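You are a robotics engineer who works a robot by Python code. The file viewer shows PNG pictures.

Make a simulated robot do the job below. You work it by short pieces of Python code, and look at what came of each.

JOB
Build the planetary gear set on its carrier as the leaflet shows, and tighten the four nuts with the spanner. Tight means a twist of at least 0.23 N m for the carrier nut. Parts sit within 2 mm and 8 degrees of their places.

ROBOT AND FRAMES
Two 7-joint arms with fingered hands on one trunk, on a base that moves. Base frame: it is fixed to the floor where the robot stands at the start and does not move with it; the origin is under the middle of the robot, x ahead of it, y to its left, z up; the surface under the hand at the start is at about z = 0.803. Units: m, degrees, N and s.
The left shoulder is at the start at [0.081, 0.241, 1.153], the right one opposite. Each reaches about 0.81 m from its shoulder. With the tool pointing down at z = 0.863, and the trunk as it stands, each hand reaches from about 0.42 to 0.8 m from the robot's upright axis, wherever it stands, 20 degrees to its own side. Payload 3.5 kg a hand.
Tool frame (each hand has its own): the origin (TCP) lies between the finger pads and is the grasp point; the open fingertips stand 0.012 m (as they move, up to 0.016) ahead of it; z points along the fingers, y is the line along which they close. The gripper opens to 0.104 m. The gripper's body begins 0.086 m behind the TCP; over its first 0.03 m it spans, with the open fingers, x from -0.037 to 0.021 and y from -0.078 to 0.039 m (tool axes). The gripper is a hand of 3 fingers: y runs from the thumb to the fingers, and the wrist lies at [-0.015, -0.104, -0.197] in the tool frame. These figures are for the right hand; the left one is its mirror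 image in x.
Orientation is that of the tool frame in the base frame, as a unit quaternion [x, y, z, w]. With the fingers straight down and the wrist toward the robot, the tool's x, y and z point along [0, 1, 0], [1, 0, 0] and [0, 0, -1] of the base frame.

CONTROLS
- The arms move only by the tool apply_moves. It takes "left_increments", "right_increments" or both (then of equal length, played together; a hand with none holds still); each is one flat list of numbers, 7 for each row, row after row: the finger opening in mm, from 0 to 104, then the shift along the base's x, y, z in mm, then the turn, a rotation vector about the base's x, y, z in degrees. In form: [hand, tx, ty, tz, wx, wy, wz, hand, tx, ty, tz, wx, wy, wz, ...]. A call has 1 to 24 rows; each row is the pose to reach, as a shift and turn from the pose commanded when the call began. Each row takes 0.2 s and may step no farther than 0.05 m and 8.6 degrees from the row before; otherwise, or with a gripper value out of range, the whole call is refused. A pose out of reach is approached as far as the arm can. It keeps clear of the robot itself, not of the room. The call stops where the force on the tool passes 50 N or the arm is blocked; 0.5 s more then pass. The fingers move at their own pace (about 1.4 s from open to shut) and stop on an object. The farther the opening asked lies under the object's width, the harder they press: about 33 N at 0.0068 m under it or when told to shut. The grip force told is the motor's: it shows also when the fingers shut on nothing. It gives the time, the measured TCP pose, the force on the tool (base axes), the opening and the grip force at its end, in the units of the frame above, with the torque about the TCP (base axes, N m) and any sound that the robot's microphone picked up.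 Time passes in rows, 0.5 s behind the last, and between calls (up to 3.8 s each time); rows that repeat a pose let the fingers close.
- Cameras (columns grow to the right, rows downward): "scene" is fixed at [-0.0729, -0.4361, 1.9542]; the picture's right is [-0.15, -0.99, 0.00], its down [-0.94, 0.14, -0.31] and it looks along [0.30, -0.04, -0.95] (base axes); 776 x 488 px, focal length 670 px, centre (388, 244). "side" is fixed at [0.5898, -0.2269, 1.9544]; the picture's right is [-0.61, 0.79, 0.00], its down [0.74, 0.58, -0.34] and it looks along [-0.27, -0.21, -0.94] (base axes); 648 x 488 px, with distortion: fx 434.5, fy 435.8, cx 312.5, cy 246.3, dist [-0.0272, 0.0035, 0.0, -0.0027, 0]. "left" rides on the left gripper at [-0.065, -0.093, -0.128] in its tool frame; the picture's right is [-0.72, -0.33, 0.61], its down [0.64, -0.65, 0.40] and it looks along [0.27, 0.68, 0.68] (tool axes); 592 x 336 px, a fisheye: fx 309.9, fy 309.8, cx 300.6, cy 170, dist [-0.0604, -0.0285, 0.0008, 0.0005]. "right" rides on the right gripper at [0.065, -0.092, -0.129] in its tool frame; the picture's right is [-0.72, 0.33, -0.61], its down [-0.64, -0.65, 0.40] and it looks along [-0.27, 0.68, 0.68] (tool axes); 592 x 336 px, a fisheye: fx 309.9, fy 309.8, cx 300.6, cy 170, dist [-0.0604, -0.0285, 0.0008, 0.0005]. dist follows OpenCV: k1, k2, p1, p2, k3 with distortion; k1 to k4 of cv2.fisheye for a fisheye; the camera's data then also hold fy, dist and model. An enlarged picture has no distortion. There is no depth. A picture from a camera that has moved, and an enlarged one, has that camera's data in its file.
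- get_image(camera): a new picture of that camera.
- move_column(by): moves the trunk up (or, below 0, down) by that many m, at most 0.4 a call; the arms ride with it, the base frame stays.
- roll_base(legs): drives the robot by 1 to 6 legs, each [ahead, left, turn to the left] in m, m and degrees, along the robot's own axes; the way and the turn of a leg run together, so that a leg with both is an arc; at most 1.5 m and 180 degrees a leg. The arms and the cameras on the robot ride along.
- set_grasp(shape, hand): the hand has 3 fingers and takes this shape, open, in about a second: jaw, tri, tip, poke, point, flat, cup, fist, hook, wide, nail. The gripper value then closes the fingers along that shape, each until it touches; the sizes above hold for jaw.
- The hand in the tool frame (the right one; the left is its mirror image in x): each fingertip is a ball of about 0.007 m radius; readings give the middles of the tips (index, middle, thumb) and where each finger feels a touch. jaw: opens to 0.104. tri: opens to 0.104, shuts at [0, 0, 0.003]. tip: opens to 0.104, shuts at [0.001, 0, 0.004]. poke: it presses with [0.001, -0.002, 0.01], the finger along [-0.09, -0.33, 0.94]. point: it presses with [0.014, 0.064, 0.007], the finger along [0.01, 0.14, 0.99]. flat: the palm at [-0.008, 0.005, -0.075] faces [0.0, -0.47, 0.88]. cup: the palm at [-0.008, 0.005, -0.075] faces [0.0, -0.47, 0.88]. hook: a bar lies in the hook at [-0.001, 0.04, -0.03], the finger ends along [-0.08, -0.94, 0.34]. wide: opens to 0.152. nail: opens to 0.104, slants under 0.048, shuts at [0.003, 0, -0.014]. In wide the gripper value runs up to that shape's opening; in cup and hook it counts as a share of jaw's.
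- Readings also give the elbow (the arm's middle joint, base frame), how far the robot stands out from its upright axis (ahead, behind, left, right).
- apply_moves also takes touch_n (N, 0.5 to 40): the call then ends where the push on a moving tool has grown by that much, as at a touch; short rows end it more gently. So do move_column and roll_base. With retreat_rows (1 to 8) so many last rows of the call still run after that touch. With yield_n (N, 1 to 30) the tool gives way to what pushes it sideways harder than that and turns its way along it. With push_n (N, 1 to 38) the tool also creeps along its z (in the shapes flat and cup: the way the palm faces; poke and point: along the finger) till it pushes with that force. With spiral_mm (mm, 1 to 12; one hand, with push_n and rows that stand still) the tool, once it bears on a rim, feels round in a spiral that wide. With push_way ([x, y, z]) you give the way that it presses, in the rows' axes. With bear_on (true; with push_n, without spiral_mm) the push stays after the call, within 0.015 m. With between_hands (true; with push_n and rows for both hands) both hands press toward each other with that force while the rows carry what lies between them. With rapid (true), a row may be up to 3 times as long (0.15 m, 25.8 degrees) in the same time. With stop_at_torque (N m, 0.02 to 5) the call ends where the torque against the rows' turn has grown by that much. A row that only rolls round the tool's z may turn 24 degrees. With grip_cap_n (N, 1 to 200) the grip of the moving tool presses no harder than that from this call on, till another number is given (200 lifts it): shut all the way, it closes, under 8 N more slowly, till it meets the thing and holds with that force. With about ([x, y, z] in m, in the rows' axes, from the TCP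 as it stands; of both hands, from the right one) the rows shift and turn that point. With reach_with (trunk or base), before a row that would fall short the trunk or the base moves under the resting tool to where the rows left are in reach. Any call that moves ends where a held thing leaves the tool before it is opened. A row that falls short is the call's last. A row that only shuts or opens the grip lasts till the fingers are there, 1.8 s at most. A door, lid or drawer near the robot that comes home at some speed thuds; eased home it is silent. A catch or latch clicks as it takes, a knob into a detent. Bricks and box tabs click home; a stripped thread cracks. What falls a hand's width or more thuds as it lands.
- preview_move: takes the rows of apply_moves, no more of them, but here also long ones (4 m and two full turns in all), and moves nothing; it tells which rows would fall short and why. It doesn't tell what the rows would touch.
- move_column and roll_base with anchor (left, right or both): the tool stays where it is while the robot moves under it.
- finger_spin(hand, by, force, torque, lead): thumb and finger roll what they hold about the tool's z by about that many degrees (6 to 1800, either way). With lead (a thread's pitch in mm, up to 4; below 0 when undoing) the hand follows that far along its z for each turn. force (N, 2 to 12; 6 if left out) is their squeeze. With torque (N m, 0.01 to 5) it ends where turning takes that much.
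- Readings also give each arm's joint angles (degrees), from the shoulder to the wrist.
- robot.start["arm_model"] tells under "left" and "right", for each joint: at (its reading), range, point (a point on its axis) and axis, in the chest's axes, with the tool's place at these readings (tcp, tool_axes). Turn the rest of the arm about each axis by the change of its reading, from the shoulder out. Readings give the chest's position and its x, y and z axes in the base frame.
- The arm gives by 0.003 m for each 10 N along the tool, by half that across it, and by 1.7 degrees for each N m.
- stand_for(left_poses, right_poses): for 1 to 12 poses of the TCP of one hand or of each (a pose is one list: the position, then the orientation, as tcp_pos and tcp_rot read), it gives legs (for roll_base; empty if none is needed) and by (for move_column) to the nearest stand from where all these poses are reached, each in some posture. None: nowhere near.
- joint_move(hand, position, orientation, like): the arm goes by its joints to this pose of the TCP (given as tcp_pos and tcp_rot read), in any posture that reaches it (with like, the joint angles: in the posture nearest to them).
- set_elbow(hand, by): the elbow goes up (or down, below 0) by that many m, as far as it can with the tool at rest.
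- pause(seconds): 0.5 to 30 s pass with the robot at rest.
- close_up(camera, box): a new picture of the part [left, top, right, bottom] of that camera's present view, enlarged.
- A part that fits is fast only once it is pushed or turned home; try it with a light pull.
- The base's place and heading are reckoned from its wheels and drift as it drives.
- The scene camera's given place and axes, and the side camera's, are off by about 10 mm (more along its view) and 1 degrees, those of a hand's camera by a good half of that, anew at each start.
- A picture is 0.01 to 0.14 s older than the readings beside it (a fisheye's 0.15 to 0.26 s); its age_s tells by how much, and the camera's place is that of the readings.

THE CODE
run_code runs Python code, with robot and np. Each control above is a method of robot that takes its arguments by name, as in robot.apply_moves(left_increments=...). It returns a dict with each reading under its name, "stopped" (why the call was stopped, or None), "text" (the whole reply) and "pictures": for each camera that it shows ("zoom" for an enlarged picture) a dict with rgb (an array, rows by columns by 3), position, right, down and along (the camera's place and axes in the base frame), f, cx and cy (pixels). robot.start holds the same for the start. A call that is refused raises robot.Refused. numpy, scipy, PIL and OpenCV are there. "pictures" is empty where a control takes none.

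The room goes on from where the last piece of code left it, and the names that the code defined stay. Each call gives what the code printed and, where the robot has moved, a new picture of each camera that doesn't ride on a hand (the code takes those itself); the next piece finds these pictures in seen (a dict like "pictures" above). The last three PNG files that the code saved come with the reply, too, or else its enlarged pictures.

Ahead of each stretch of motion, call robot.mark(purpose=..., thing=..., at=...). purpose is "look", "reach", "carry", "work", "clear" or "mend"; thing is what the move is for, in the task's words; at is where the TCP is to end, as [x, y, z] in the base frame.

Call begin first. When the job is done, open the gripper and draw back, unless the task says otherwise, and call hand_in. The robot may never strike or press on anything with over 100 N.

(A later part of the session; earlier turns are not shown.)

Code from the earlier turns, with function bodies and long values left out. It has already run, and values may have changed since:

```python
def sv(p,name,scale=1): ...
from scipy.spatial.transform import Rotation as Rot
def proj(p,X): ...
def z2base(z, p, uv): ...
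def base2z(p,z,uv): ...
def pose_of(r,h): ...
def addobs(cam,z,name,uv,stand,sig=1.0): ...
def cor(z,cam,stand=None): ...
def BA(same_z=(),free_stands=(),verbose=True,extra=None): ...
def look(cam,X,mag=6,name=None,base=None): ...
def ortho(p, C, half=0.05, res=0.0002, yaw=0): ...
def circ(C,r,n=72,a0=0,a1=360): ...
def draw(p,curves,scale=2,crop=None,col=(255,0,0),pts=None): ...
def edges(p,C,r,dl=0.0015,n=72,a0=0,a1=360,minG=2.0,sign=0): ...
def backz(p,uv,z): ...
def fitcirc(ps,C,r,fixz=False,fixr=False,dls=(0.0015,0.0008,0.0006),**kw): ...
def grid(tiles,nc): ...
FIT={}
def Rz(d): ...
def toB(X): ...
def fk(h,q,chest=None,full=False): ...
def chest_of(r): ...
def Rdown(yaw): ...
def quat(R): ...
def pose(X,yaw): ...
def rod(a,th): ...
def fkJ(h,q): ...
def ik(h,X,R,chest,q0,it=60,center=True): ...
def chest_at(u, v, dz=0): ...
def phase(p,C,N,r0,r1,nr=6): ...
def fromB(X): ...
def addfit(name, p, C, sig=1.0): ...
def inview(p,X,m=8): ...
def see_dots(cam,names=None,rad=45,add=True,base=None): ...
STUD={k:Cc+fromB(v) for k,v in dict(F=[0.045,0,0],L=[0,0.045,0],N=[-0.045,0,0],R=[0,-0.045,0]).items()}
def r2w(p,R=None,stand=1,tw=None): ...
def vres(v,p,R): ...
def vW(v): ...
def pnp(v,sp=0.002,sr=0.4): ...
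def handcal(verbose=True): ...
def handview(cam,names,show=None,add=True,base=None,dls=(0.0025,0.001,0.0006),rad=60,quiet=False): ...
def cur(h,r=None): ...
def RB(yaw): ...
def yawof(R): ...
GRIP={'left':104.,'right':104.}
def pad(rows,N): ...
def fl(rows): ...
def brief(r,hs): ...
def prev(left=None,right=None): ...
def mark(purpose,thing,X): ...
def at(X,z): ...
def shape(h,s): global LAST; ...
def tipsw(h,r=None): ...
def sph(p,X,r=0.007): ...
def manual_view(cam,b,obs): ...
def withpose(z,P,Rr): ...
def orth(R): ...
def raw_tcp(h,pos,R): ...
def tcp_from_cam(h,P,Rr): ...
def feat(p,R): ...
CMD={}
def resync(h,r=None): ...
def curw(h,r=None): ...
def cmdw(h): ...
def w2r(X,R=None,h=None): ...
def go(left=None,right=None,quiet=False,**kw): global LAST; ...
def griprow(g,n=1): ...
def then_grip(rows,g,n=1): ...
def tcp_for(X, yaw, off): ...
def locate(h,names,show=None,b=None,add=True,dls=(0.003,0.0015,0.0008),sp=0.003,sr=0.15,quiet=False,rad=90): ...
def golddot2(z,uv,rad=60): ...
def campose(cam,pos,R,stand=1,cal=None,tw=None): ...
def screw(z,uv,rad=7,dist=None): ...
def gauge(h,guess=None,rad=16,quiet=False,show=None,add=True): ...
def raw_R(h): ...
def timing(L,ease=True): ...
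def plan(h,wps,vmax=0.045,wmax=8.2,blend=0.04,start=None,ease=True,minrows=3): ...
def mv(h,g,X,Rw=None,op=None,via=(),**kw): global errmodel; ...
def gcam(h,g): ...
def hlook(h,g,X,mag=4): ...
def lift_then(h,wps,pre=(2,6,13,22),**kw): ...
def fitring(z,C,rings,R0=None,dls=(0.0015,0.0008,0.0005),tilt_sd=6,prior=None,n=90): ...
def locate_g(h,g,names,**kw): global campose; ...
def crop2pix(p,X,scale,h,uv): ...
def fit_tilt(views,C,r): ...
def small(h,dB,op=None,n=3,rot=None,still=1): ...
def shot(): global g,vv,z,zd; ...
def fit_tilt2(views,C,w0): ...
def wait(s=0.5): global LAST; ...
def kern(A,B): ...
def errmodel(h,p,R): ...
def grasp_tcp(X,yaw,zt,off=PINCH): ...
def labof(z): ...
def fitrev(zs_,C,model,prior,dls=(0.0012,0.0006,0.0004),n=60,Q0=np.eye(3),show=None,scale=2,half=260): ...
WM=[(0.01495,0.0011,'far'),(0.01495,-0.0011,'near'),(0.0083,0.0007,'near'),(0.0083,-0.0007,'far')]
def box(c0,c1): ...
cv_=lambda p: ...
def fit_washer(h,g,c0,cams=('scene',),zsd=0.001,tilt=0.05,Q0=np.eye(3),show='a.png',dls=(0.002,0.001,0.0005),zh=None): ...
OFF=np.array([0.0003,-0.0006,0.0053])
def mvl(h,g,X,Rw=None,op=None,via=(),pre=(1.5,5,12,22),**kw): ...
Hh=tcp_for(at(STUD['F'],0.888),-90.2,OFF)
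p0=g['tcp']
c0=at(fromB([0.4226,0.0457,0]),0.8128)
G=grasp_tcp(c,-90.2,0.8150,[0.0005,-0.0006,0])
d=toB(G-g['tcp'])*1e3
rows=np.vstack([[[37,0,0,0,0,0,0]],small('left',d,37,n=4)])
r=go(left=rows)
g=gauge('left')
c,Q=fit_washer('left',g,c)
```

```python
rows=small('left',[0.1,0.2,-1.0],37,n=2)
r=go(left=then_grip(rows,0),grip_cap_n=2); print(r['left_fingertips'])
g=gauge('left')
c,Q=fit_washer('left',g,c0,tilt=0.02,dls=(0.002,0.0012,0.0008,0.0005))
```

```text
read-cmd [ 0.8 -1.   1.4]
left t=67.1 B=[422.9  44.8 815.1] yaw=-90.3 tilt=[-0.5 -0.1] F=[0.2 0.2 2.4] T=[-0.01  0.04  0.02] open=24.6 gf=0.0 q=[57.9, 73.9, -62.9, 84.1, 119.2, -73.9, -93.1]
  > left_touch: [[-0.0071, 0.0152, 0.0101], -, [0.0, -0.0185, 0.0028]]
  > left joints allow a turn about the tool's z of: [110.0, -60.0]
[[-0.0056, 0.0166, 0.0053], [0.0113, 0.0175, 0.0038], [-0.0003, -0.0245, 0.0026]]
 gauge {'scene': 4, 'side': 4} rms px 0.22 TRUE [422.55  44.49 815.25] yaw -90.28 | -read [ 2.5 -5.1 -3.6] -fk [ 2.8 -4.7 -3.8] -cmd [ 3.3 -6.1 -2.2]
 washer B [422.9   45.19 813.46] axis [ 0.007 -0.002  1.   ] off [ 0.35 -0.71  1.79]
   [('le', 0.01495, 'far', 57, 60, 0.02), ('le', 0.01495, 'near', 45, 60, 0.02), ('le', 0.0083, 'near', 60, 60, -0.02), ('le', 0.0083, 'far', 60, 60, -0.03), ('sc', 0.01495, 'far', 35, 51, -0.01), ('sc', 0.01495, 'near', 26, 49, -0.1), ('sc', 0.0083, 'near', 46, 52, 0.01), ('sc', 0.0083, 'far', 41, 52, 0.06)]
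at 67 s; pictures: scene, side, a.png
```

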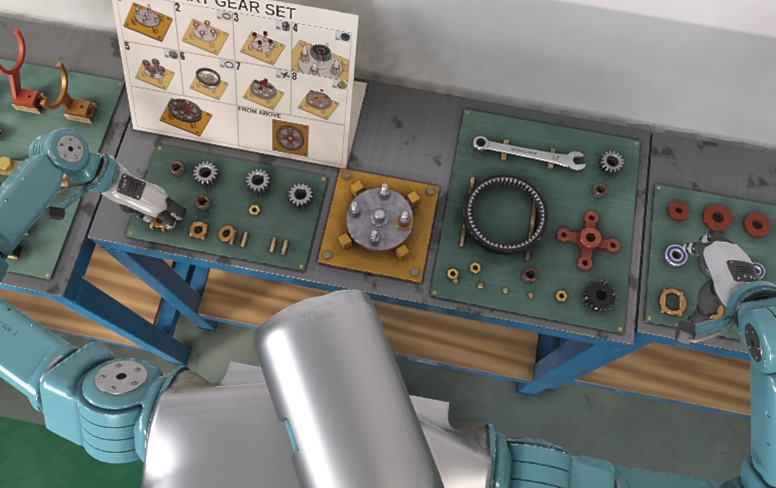

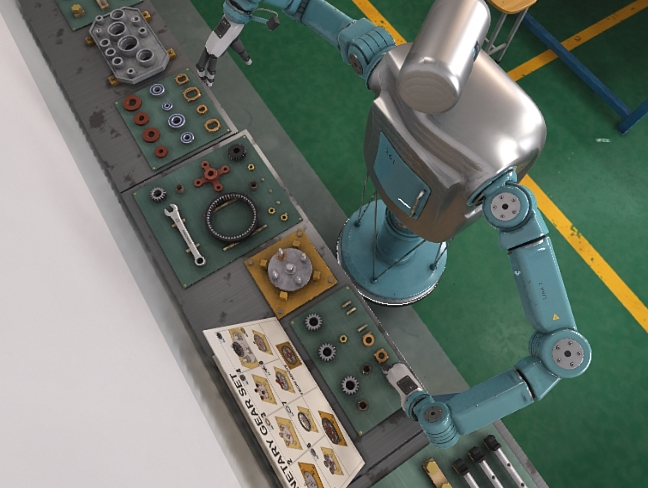

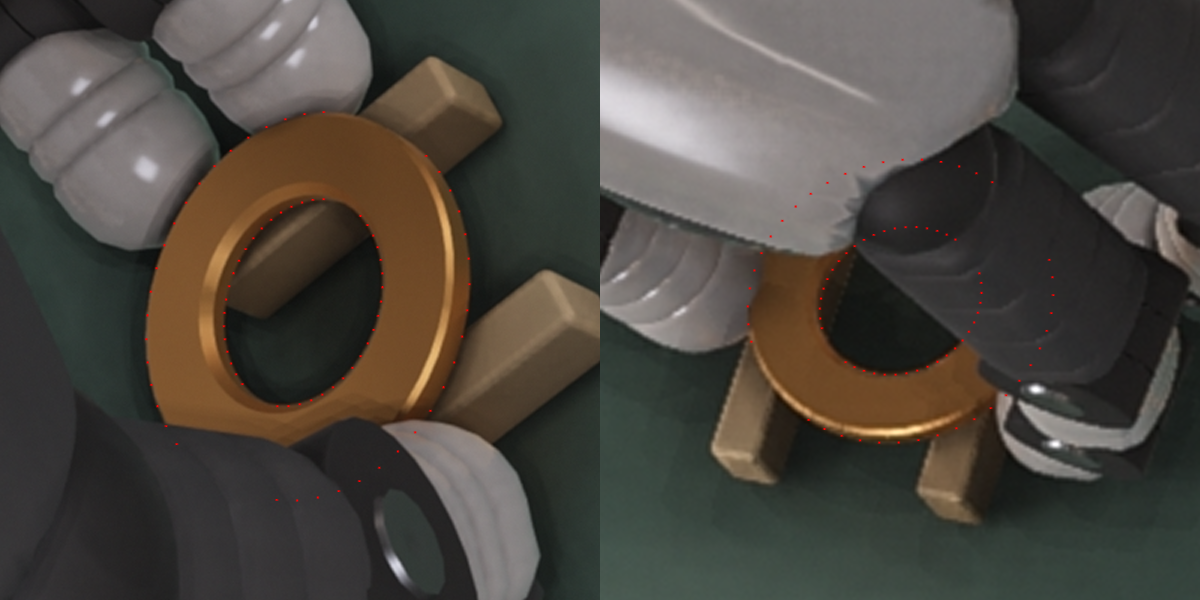

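```python
r=wait(0.6); brief(r,['left']); print(r['left_fingertips'])
g=gauge('left')
c,Q=fit_washer('left',g,c,tilt=0.04,dls=(0.003,0.002,0.0012,0.0008,0.0005))
```

```text
left t=67.7 B=[421.8  45.  813.4] yaw=-90.3 tilt=[-0.2  0.1] F=[ 1.  -1.3  2.9] T=[0.09 0.02 0.  ] open=25.2 gf=2.0 q=[57.8, 73.8, -62.9, 84.0, 119.2, -73.9, -93.2]
  > left_touch: [[-0.0044, 0.0116, 0.0022], [0.009, 0.0101, 0.004], [-0.002, -0.0236, 0.0095]]
[[-0.0063, 0.0169, 0.004], [0.011, 0.0156, 0.0035], [-0.0003, -0.0245, 0.0026]]
 gauge {'scene': 4, 'side': 4} rms px 0.14 TRUE [422.32  44.76 814.46] yaw -90.29 | -read [ 3.4 -5.1 -2.7] -fk [ 2.8 -4.3 -3.8] -cmd [ 3.1 -5.8 -3. ]
 washer B [423.24  46.69 813.14] axis [ 0.067 -0.056  0.996] off [ 0.91 -1.93  1.31]
   [('le', 0.01495, 'far', 34, 60, 0.07), ('le', 0.01495, 'near', 42, 59, -0.05), ('le', 0.0083, 'near', 26, 59, -0.0), ('le', 0.0083, 'far', 43, 60, -0.07), ('sc', 0.01495, 'far', 28, 43, -0.07), ('sc', 0.01495, 'near', 32, 49, -0.02), ('sc', 0.0083, 'near', 52, 56, 0.01), ('sc', 0.0083, 'far', 37, 47, -0.01)]
at 68 s; pictures: scene, side, a.png
```

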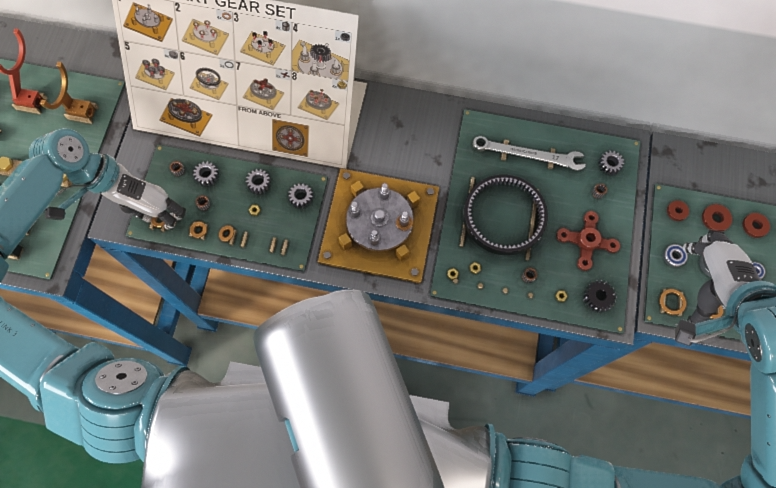

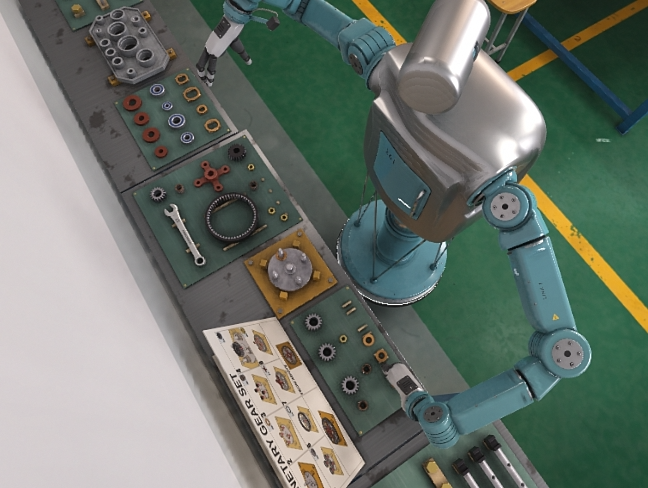

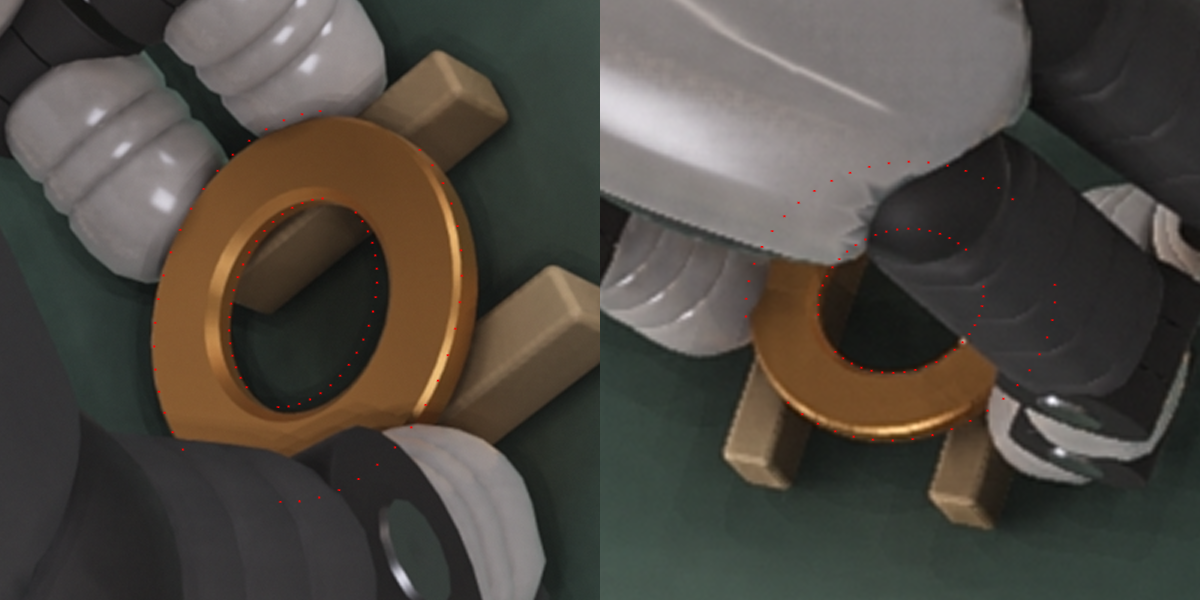

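```python
OFF=np.array([0.001,-0.0015,0.0015])
Hh=tcp_for(at(STUD['F'],0.889),-90.2,OFF)
mark('carry','washer',tcp_for(at(STUD['F'],0.845),-90.2,OFF))
p0=g['tcp']
rows=lift_then('left',[(at(p0+fromB([0,-0.03,0]),0.90),None,0),(at(Hh+fromB([-0.01,0.05,0]),0.908),None,0,0.03),(Hh,None,0)],pre=(0.8,2,4.5,10,20)); print(len(rows))
r=go(left=then_grip(rows,0)); print(r['left_fingertips'])
g=gauge('left')
c,Q=fit_washer('left',g,g['tcp']+g['Rt']@OFF,zsd=0.002,dls=(0.003,0.002,0.0012,0.0008,0.0005))
```

```text
18
  (resync)
  read-cmd [-121.1  395.5  -66. ]
left t=69.3 B=[421.9  46.4 824.6] yaw=-90.1 tilt=[-0.5  0. ] F=[ 1.   0.1 -0.1] T=[0.03 0.   0.  ] open=13.9 gf=0.1 q=[58.3, 74.6, -61.8, 85.0, 119.2, -75.1, -92.1]
  > left joints allow a turn about the tool's z of: [110.0, -60.0]
  > stopped in row 6 (left hand): the held thing left the tool; the commanded pose is now the measured one
  STOPPED stopped in row 6 (left hand): the held thing left the tool; the commanded pose is now the measured one
[[-0.0054, 0.0098, 0.0035], [0.0111, 0.0103, 0.004], [0.0002, -0.0166, 0.0029]]
 gauge {'scene': 4, 'side': 4} rms px 0.22 TRUE [422.38  44.79 825.88] yaw -90.26 | -read [ 3.4 -6.4 -2.4] -fk [ 2.6 -5.6 -3.8] -cmd [ 3.  -6.  -3.1]
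 washer B [422.18  47.42 825.96] axis [-0.141  0.007  0.99 ] off [-0.21 -2.63 -0.1 ]
   [('le', 0.01495, 'far', 30, 60, 0.01), ('le', 0.01495, 'near', 38, 59, 0.03), ('le', 0.0083, 'near', 33, 58, 0.0), ('le', 0.0083, 'far', 37, 60, 0.02), ('sc', 0.01495, 'far', 29, 47, -0.04), ('sc', 0.01495, 'near', 29, 52, -0.02), ('sc', 0.0083, 'near', 27, 48, 0.02), ('sc', 0.0083, 'far', 41, 57, -0.02)]
at 70 s; pictures: scene, side, a.png
```

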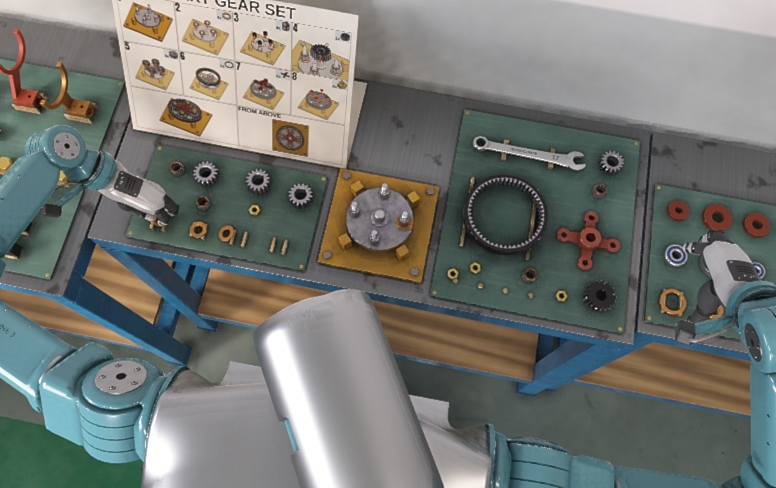

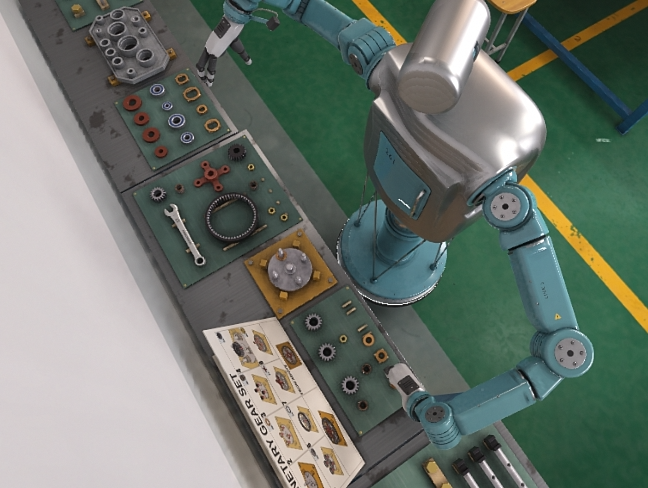

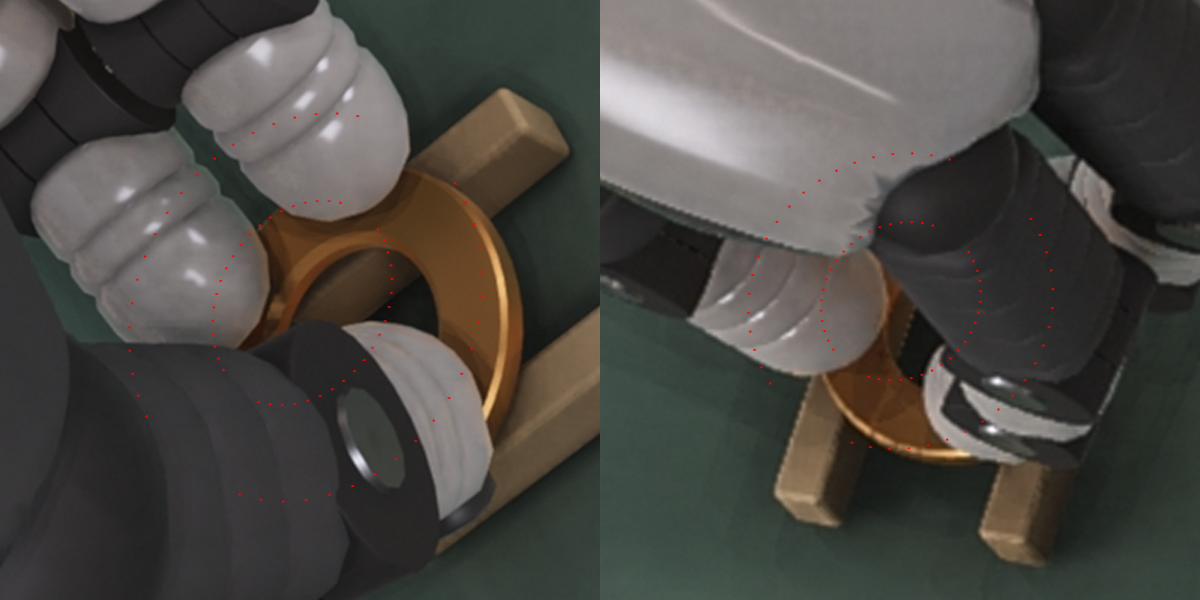

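```python
CMD['left']=(CMD['left'][0],RB(-90.2))
mark('mend','washer',g['tcp']+[0,0,0.015])
GRIP['left']=14
rows=small('left',[2,2,14],40,n=3,still=0); go(left=rows,quiet=True)
shape('left','nail')
r=go(left=griprow(38)); print(r['left_fingertips'])
g=gauge('left')
c,Q=fit_washer('left',g,at(fromB([0.425,0.046,0]),0.8128),zsd=0.0002,tilt=0.01,dls=(0.003,0.002,0.0012,0.0008,0.0005),show=None,cams=('scene',))
tp=g['tcp']+(np.array(r['left_fingertips'])+[-0.0007,0,0])@g['Rt'].T
z=hlook('left',g,g['tcp'],4); sv(draw(z,[sph(z,t,0.0065) for t in tp]+[circ(c+[0,0,0.0012],0.0149,36)],1.6),'a.png')
zs=look('scene',g['tcp']); sv(draw(zs,[sph(zs,t,0.0065) for t in tp],3.5,(g['tcp'],500)),'b.png')
```

```text
left t=71.6 B=[423.8  48.2 839.8] yaw=-90.3 tilt=[-0.3 -0.1] F=[0.  0.5 0.3] T=[0.02 0.02 0.  ] open=96.3 gf=0.2 q=[59.5, 75.2, -60.8, 85.3, 119.3, -77.1, -91.0]
[[0.0003, 0.0581, 0.0016], [0.009, -0.0031, -0.0422], [-0.0005, -0.0583, 0.0017]]
  read-cmd [-0.6  0.3  0.4]
left t=73.7 B=[423.8  48.2 839.8] yaw=-90.3 tilt=[-0.3 -0.1] F=[ 0.5 -0.  -0.6] T=[-0.02  0.02  0.  ] open=39.2 gf=0.1 q=[59.5, 75.2, -60.8, 85.3, 119.3, -77.1, -91.0]
  > left joints allow a turn about the tool's z of: [110.0, -60.0]
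[[-0.0006, 0.0259, -0.014], [0.009, -0.004, -0.0473], [-0.0013, -0.0263, -0.0151]]
 gauge {'scene': 4, 'side': 4} rms px 0.14 TRUE [424.09  48.27 840.44] yaw -90.29 | -read [ 3.3 -4.9 -3. ] -fk [ 3.2 -4.9 -4. ] -cmd [ 2.7 -4.5 -2.5]
 washer B [425.63  45.94 812.53] axis [-0.008  0.003  1.   ] off [ 1.55  2.2  27.92]
   [('le', 0.01495, 'far', 53, 60, -0.01), ('le', 0.01495, 'near', 52, 60, -0.0), ('le', 0.0083, 'near', 59, 60, -0.02), ('le', 0.0083, 'far', 53, 60, -0.01), ('sc', 0.01495, 'far', 46, 53, -0.04), ('sc', 0.01495, 'near', 32, 60, -0.0), ('sc', 0.0083, 'near', 55, 60, 0.08), ('sc', 0.0083, 'far', 46, 60, 0.14)]
at 74 s; pictures: scene, side, a.png, b.png
```

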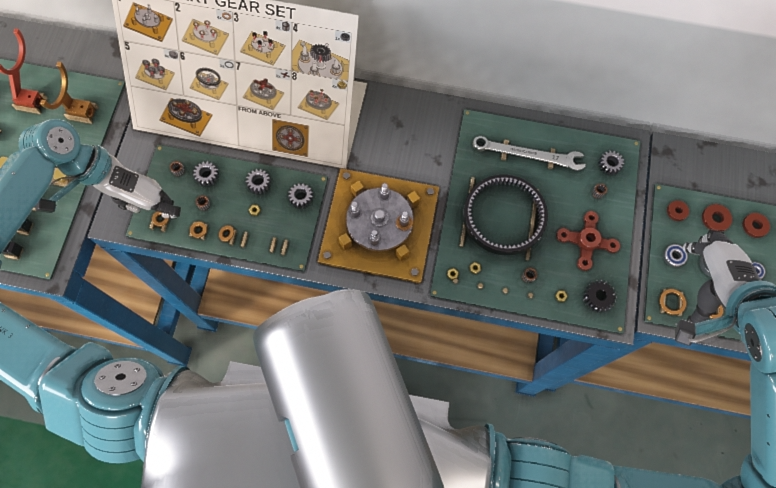

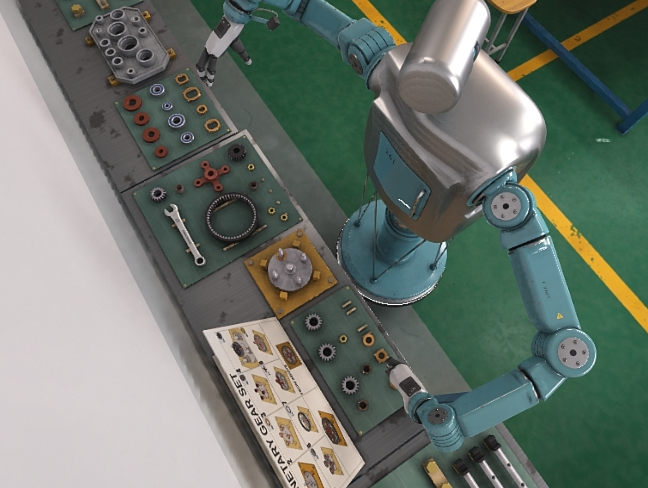

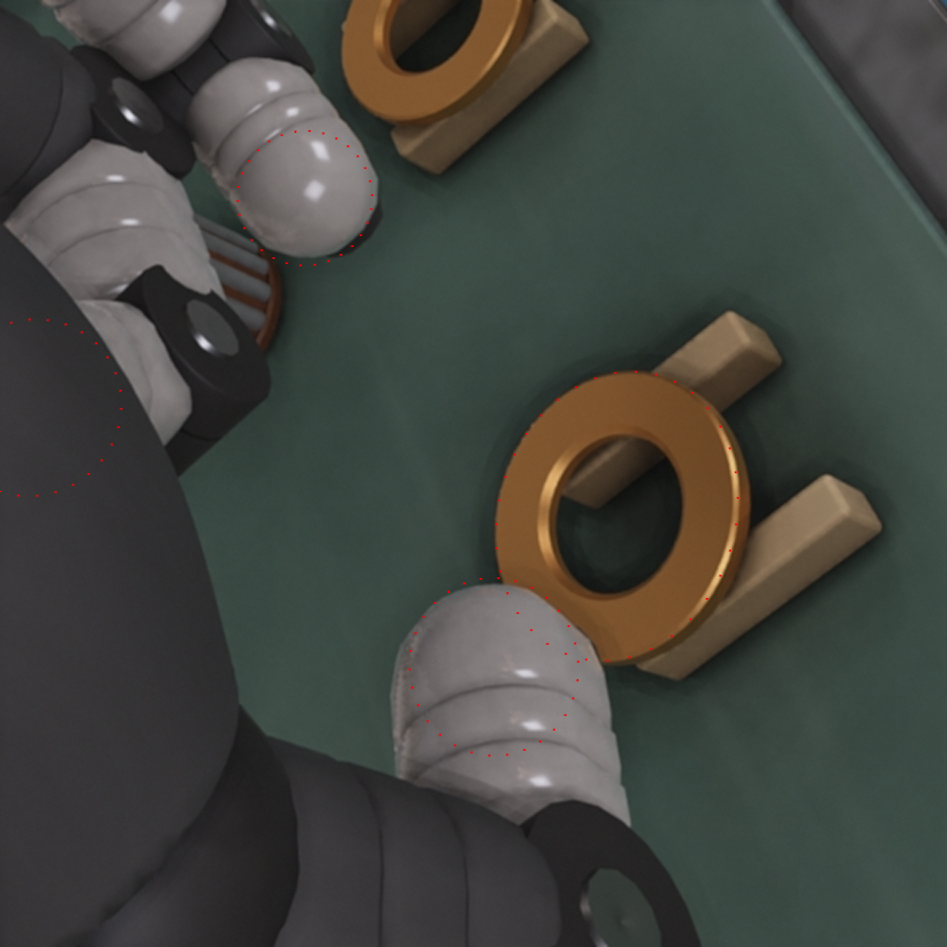

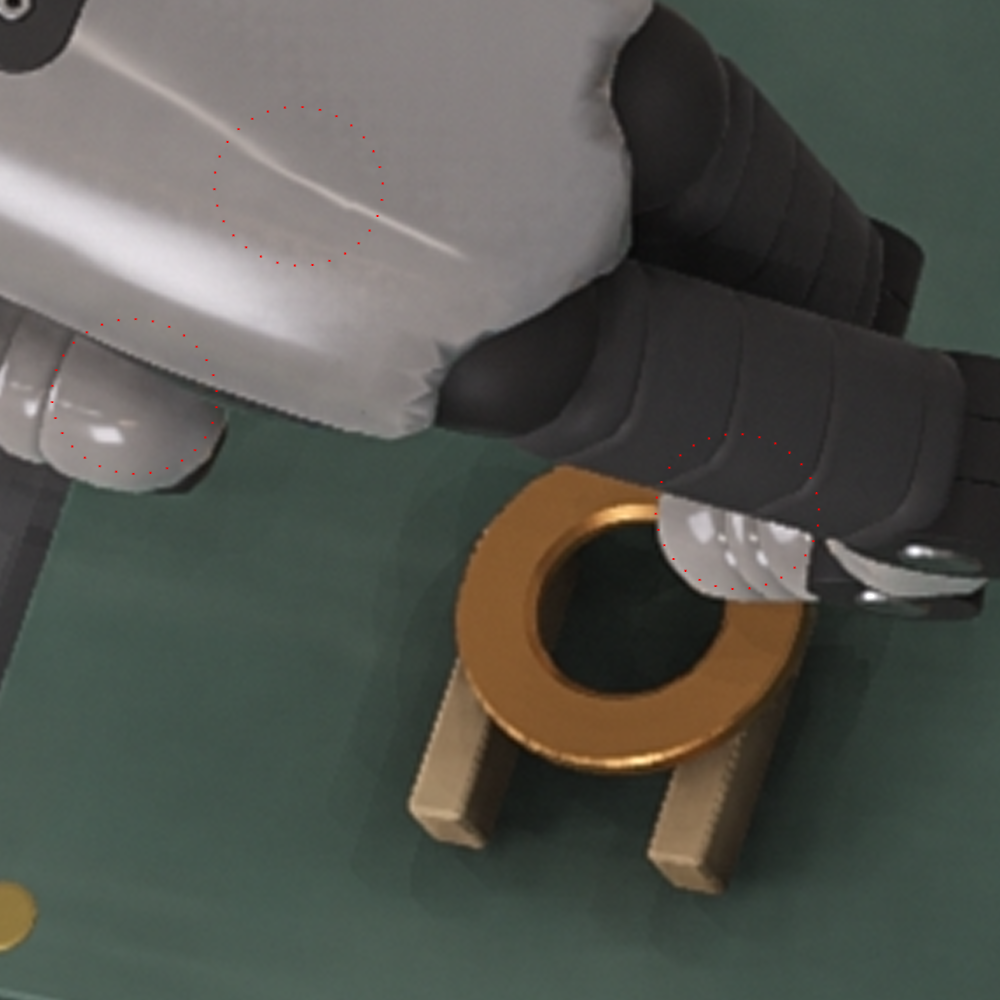

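```python
zs=look('scene',FIT['w2']); zd=look('side',FIT['w2'])
cw,Qw,q=fitrev([zs,zd],FIT['w2'],WM,lambda y:np.r_[(y[:3]-FIT['w2'])/0.003,y[3:]/0.005]); print('w2',toB(cw)*1e3,q)
G=grasp_tcp(c,-90.2,0.7935,[-0.0018,-0.0002,0])
mark('mend','washer',G)
rows=mv('left',g,G+[0,0,0.012],None,40,via=[(G+[0,0,0.03],None,40,0.004)],vmax=0.02)
go(left=rows,quiet=True)
r=go(left=np.array([[40,0,0,-z_,0,0,0] for z_ in(3,6,8,10,11.5,13)]),touch_n=2); print(r['left_fingertips'])
g=gauge('left')
z=hlook('left',g,c,4); sv(z,'a.png',1.6)
```

```text
w2 [417.7459 -27.9707 813.1008] [('sc', 0.01495, 'far', 56, 60, -0.07), ('sc', 0.01495, 'near', 35, 59, -0.1), ('sc', 0.0083, 'near', 60, 60, 0.02), ('sc', 0.0083, 'far', 56, 60, 0.1), ('si', 0.01495, 'far', 58, 60, -0.02), ('si', 0.01495, 'near', 56, 60, -0.05), ('si', 0.0083, 'near', 60, 60, 0.01), ('si', 0.0083, 'far', 60, 60, -0.01)]
  (resync)
  read-cmd [ 0.2 -1.   5.9]
left t=76.1 B=[427.9  44.3 797.3] yaw=-90.3 tilt=[-0.5  0. ] F=[-0.5 -0.7  0.6] T=[-0.02  0.    0.04] open=40.2 gf=0.1 q=[55.7, 71.2, -61.7, 80.7, 118.0, -73.7, -94.9]
  > left_touch: [[-0.0048, 0.0231, -0.006], -, -]
  > left joints allow a turn about the tool's z of: [110.0, -50.0]
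  > stopped in row 5 (left hand): the force on the tool changed by as much as was asked; the commanded pose now lies on the row's line, as far along as the tool got
  STOPPED stopped in row 5 (left hand): the force on the tool changed by as much as was asked; the commanded pose now lies on the row's line, as far along as the tool got
[[-0.0009, 0.0272, -0.0138], [0.009, -0.004, -0.0473], [-0.0012, -0.0284, -0.0152]]
 gauge {'scene': 4, 'side': 4} rms px 0.11 TRUE [427.69  44.78 796.53] yaw -90.31 | -read [ 2.7 -4.5 -4.5] -fk [ 3.1 -4.9 -3.6] -cmd [ 2.9 -4.7 -4. ]
at 76 s; pictures: scene, side, a.png
```

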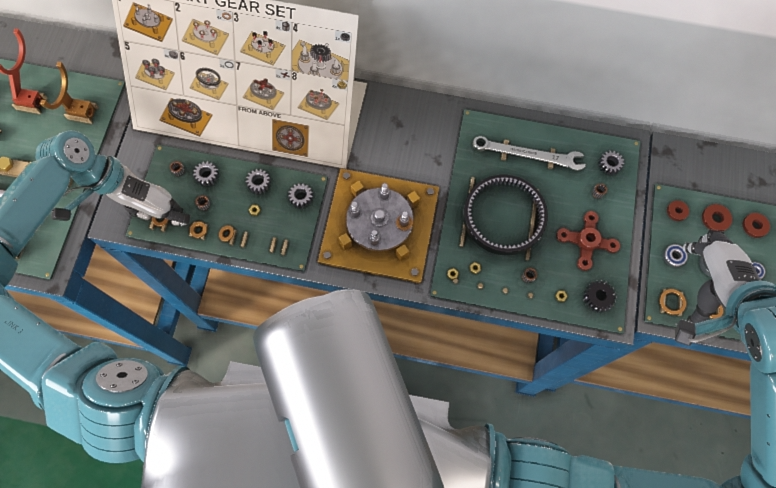

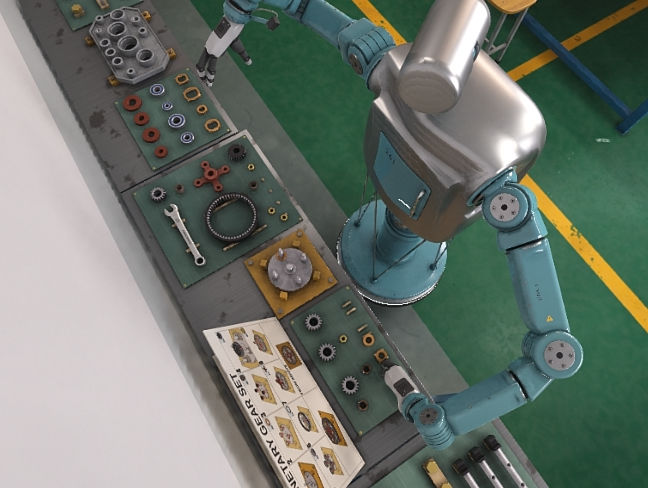

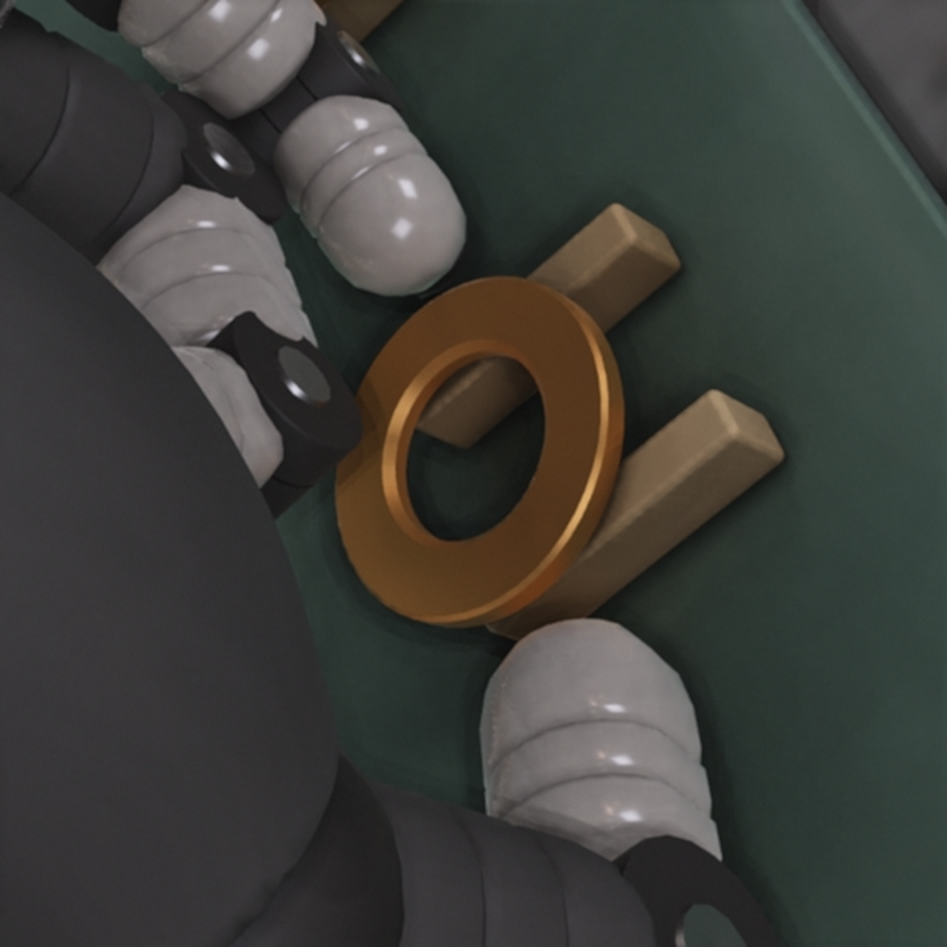

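```python
CMD['left']=(CMD['left'][0],RB(-90.2))
rows=small('left',[0.0,0.6,5.2],38,n=3,still=0)
r=go(left=then_grip(rows,0,2),grip_cap_n=3); print(r['left_fingertips'])
g=gauge('left')
c,Q=fit_washer('left',g,c,zsd=0.001,tilt=0.04,dls=(0.002,0.0012,0.0008,0.0005))
```

```text
read-cmd [-0.3  0.7 -0.2]
left t=78.3 B=[427.4  45.9 801.8] yaw=-90.3 tilt=[-0.3 -0.2] F=[-0.6  0.2  2.5] T=[-0.02  0.02  0.01] open=24.7 gf=2.8 q=[56.1, 71.7, -61.3, 81.2, 118.1, -74.2, -94.5]
  > left_touch: [[-0.0004, 0.0141, -0.0114], -, [-0.0008, -0.0159, -0.011]]
  > left joints allow a turn about the tool's z of: [110.0, -50.0]
[[-0.0026, 0.0189, -0.0137], [0.0096, -0.0039, -0.0527], [-0.0014, -0.021, -0.0148]]
 gauge {'scene': 4, 'side': 4} rms px 0.15 TRUE [427.57  46.59 802.41] yaw -90.32 | -read [ 3.1 -4.2 -3.1] -fk [ 2.3 -4.2 -4.3] -cmd [ 2.8 -3.5 -3.3]
 washer B [426.07  46.56 812.86] axis [-0.008 -0.001  1.   ] off [ -1.49   0.08 -10.45]
   [('le', 0.01495, 'far', 52, 60, 0.03), ('le', 0.01495, 'near', 47, 60, -0.01), ('le', 0.0083, 'near', 54, 60, -0.03), ('le', 0.0083, 'far', 55, 60, -0.02), ('sc', 0.01495, 'far', 32, 47, -0.01), ('sc', 0.01495, 'near', 34, 56, -0.01), ('sc', 0.0083, 'near', 52, 55, 0.13), ('sc', 0.0083, 'far', 38, 50, 0.06)]
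at 78 s; pictures: scene, side, a.png
```

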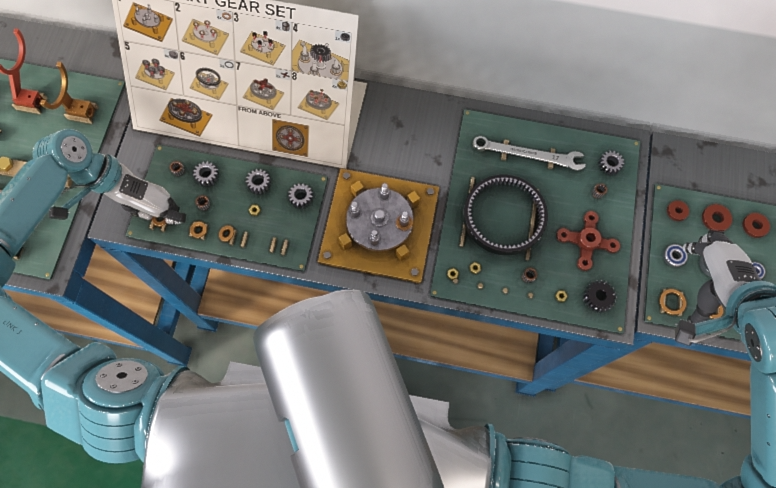

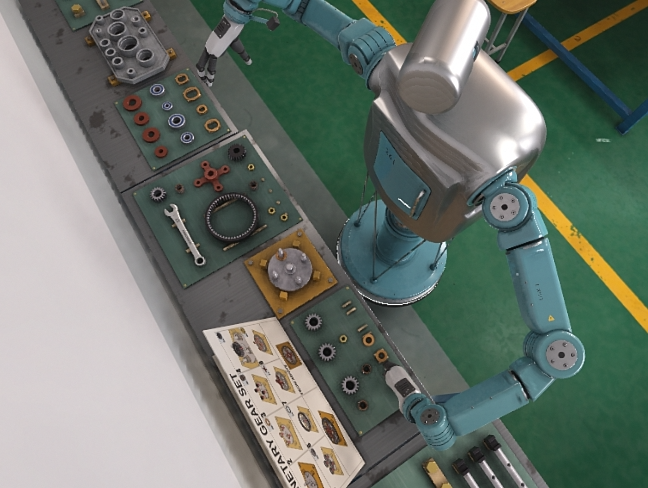

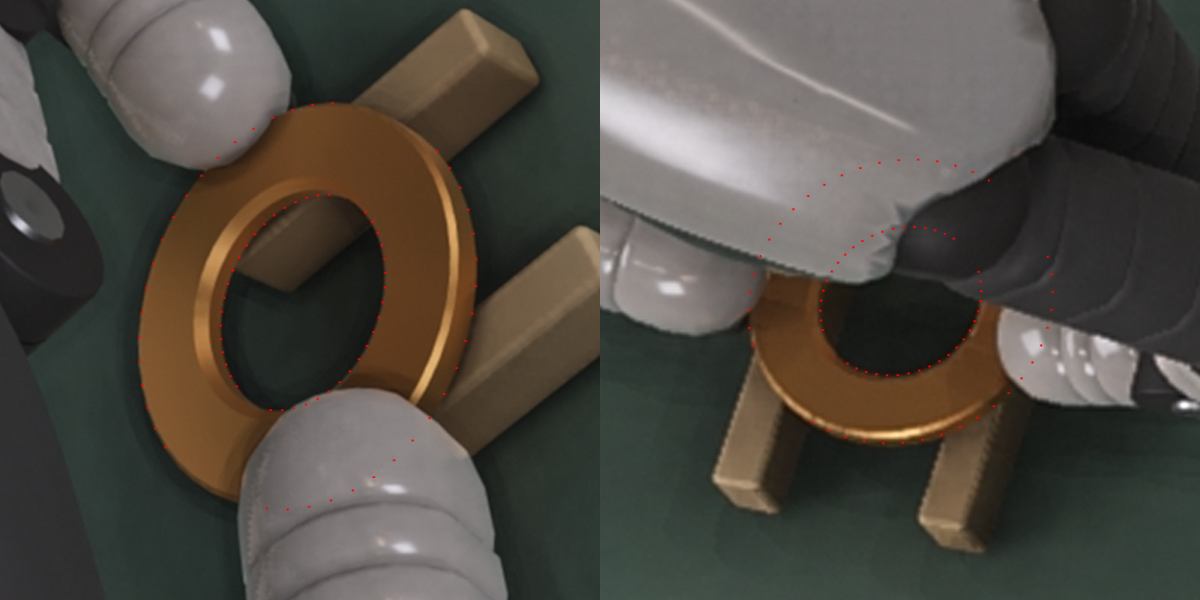

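```python
r=go(left=np.array([[0,0,0,z_,0,0,0] for z_ in(0.7,1.5,2.3,3.2,4.2,5.5,6.7,7,7)])); print(r['left_fingertips'])
g=gauge('left')
c1,Q=fit_washer('left',g,g['tcp']+g['Rt']@np.array([-0.0015,0,-0.009]),zsd=0.003,tilt=0.1,dls=(0.003,0.002,0.0012,0.0008,0.0005))
```

```text
read-cmd [ 1.1  0.8 -0.9]
left t=80.3 B=[428.7  46.  808.1] yaw=-90.3 tilt=[-0.3 -0.1] F=[ 0.3  1.  -0.1] T=[-0.01 -0.06  0.02] open=24.8 gf=2.8 q=[56.5, 72.1, -61.0, 81.9, 118.1, -74.7, -93.7]
  > left_touch: [[0.0008, 0.014, -0.0091], -, [-0.0005, -0.0156, -0.0097]]
  > left joints allow a turn about the tool's z of: [110.0, -60.0]
[[-0.0026, 0.0189, -0.0137], [0.0096, -0.0039, -0.0527], [-0.0014, -0.021, -0.0148]]
 gauge {'scene': 4, 'side': 4} rms px 0.11 TRUE [428.16  45.8  808.51] yaw -90.28 | -read [ 2.3 -5.  -3.3] -fk [ 3.  -4.4 -3.9] -cmd [ 3.4 -4.3 -4.2]
 washer B [426.73  45.78 818.49] axis [-0.073 -0.015  0.997] off [-1.43  0.07 -9.98]
   [('le', 0.01495, 'far', 53, 60, 0.01), ('le', 0.01495, 'near', 48, 60, -0.01), ('le', 0.0083, 'near', 53, 60, -0.04), ('le', 0.0083, 'far', 60, 60, -0.02), ('sc', 0.01495, 'far', 32, 52, 0.02), ('sc', 0.01495, 'near', 32, 58, 0.06), ('sc', 0.0083, 'near', 54, 57, 0.07), ('sc', 0.0083, 'far', 41, 57, 0.03)]
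at 80 s; pictures: scene, side, a.png
```

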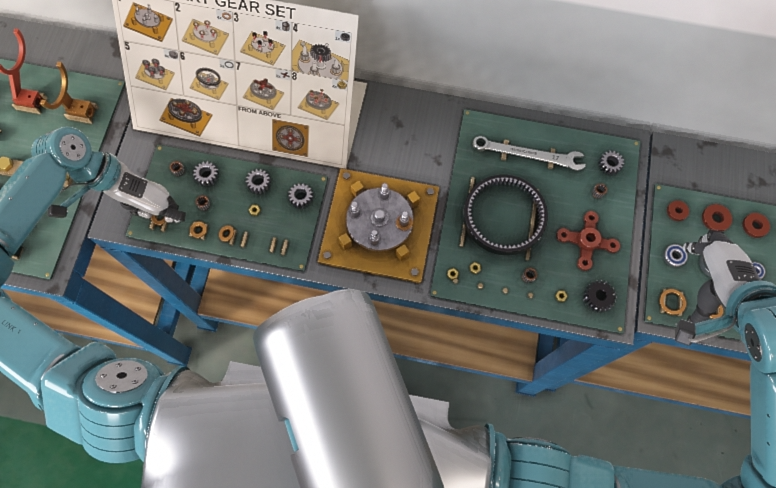

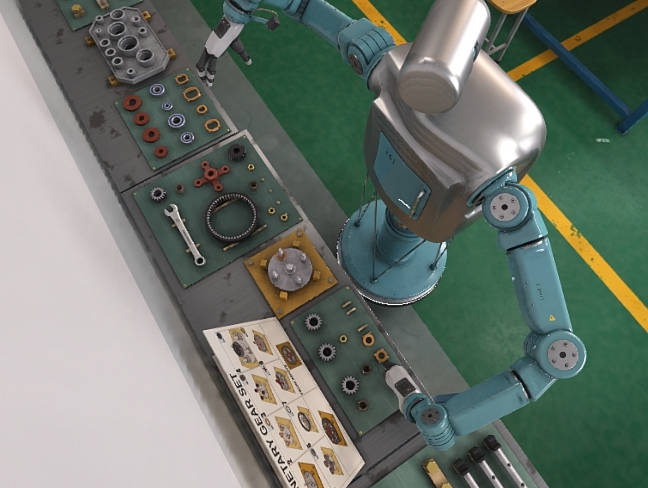

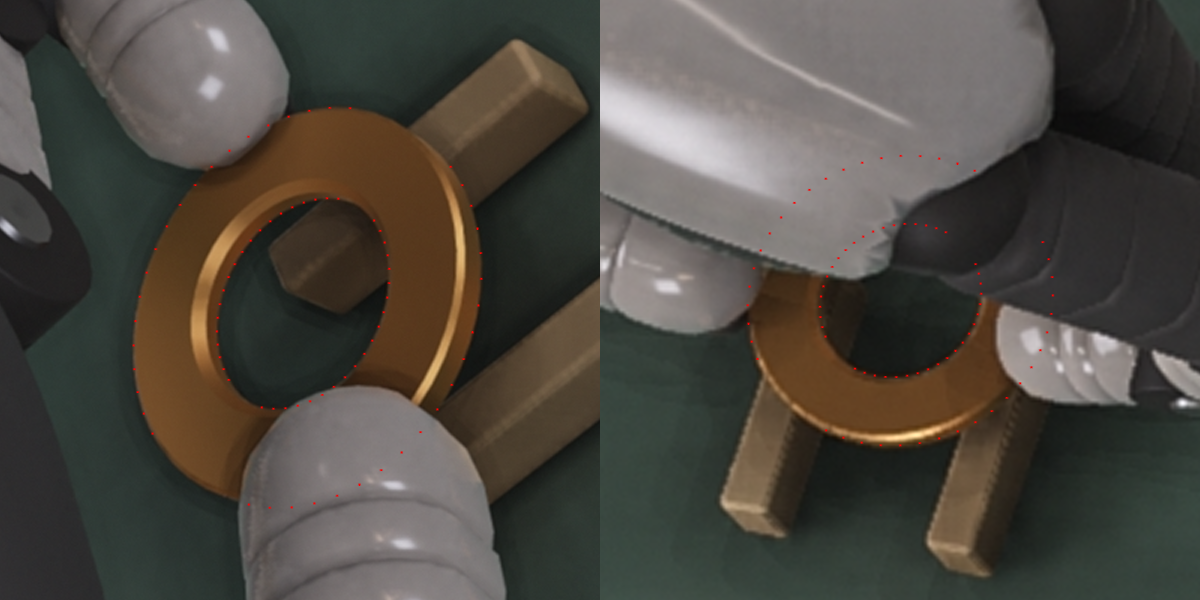

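```python
def held(g,c,Q): return g['Rt'].T@(c-g['tcp']),g['Rt'].T@Q[:,2]
def level(R,ax,frac=1.0):
    a=R@ax; w=np.cross(a,[0,0,1.]); s=np.linalg.norm(w)
    return Rot.from_rotvec(w/max(s,1e-9)*np.arcsin(s)*frac).as_matrix()@R
OFF,AX=held(g,c1,Q)
def to_cmdR(h,g,Rtrue): return Rtrue@g['Rt'].T@CMD[h][1]
Rl=level(g['Rt'],AX); Hh=tcp_for(at(STUD['F'],0.888),Rl,OFF)
mark('carry','washer',tcp_for(at(STUD['F'],0.851),Rl,OFF))
Rc_=to_cmdR('left',g,Rl); p0=g['tcp']
rows=plan('left',[(at(p0+fromB([0,-0.02,0]),0.875),None,0),(at(Hh+fromB([-0.01,0.06,0]),0.893),Rc_,0,0.03),(Hh,Rc_,0)]); print(len(rows))
r=go(left=then_grip(rows,0)); print(r['left_fingertips'])
g=gauge('left')
c1,Q=fit_washer('left',g,g['tcp']+g['Rt']@OFF,zsd=0.002,tilt=0.1,dls=(0.002,0.0012,0.0008,0.0005))
print('rel stud',toB(c1-STUD['F'])*1e3)
```

```text
13
  read-cmd [-0.6  0.1 -0.9]
left t=83.3 B=[ 542.6 -347.4  877. ] yaw=-90.5 tilt=[-0.8  4.3] F=[ 0.4  0.4 -0.8] T=[-0.01 -0.01  0.  ] open=23.9 gf=3.1 q=[79.5, 17.1, -69.6, 69.1, 96.4, -71.2, -46.3]
  > left_touch: [[0.0001, 0.0134, -0.0089], -, [-0.0007, -0.0159, -0.0097]]
  > left joints allow a turn about the tool's z of: [40.0, -180.0]
[[-0.0023, 0.0176, -0.0145], [0.0096, -0.0039, -0.0527], [-0.0014, -0.021, -0.0148]]
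 gauge {'scene': 4, 'side': 4} rms px 0.16 TRUE [ 543.92 -348.02  876.74] yaw -90.41 | -read [ 2.8 -5.1 -4.1] -fk [ 1.7 -4.4 -3.9] -cmd [ 2.1 -5.1 -5. ]
 washer B [ 545.33 -348.82  885.73] axis [0.153 0.1   0.983] off [ 0.75  0.93 -9.05]
   [('le', 0.01495, 'far', 34, 56, -0.05), ('le', 0.01495, 'near', 32, 60, 0.07), ('le', 0.0083, 'near', 43, 60, -0.07), ('le', 0.0083, 'far', 33, 60, -0.04), ('sc', 0.01495, 'far', 30, 53, 0.03), ('sc', 0.01495, 'near', 45, 60, 0.03), ('sc', 0.0083, 'near', 55, 60, -0.03), ('sc', 0.0083, 'far', 25, 37, -0.02)]
rel stud [ 2.8264 -1.4974  6.4052]
at 83 s; pictures: scene, side, a.png
```

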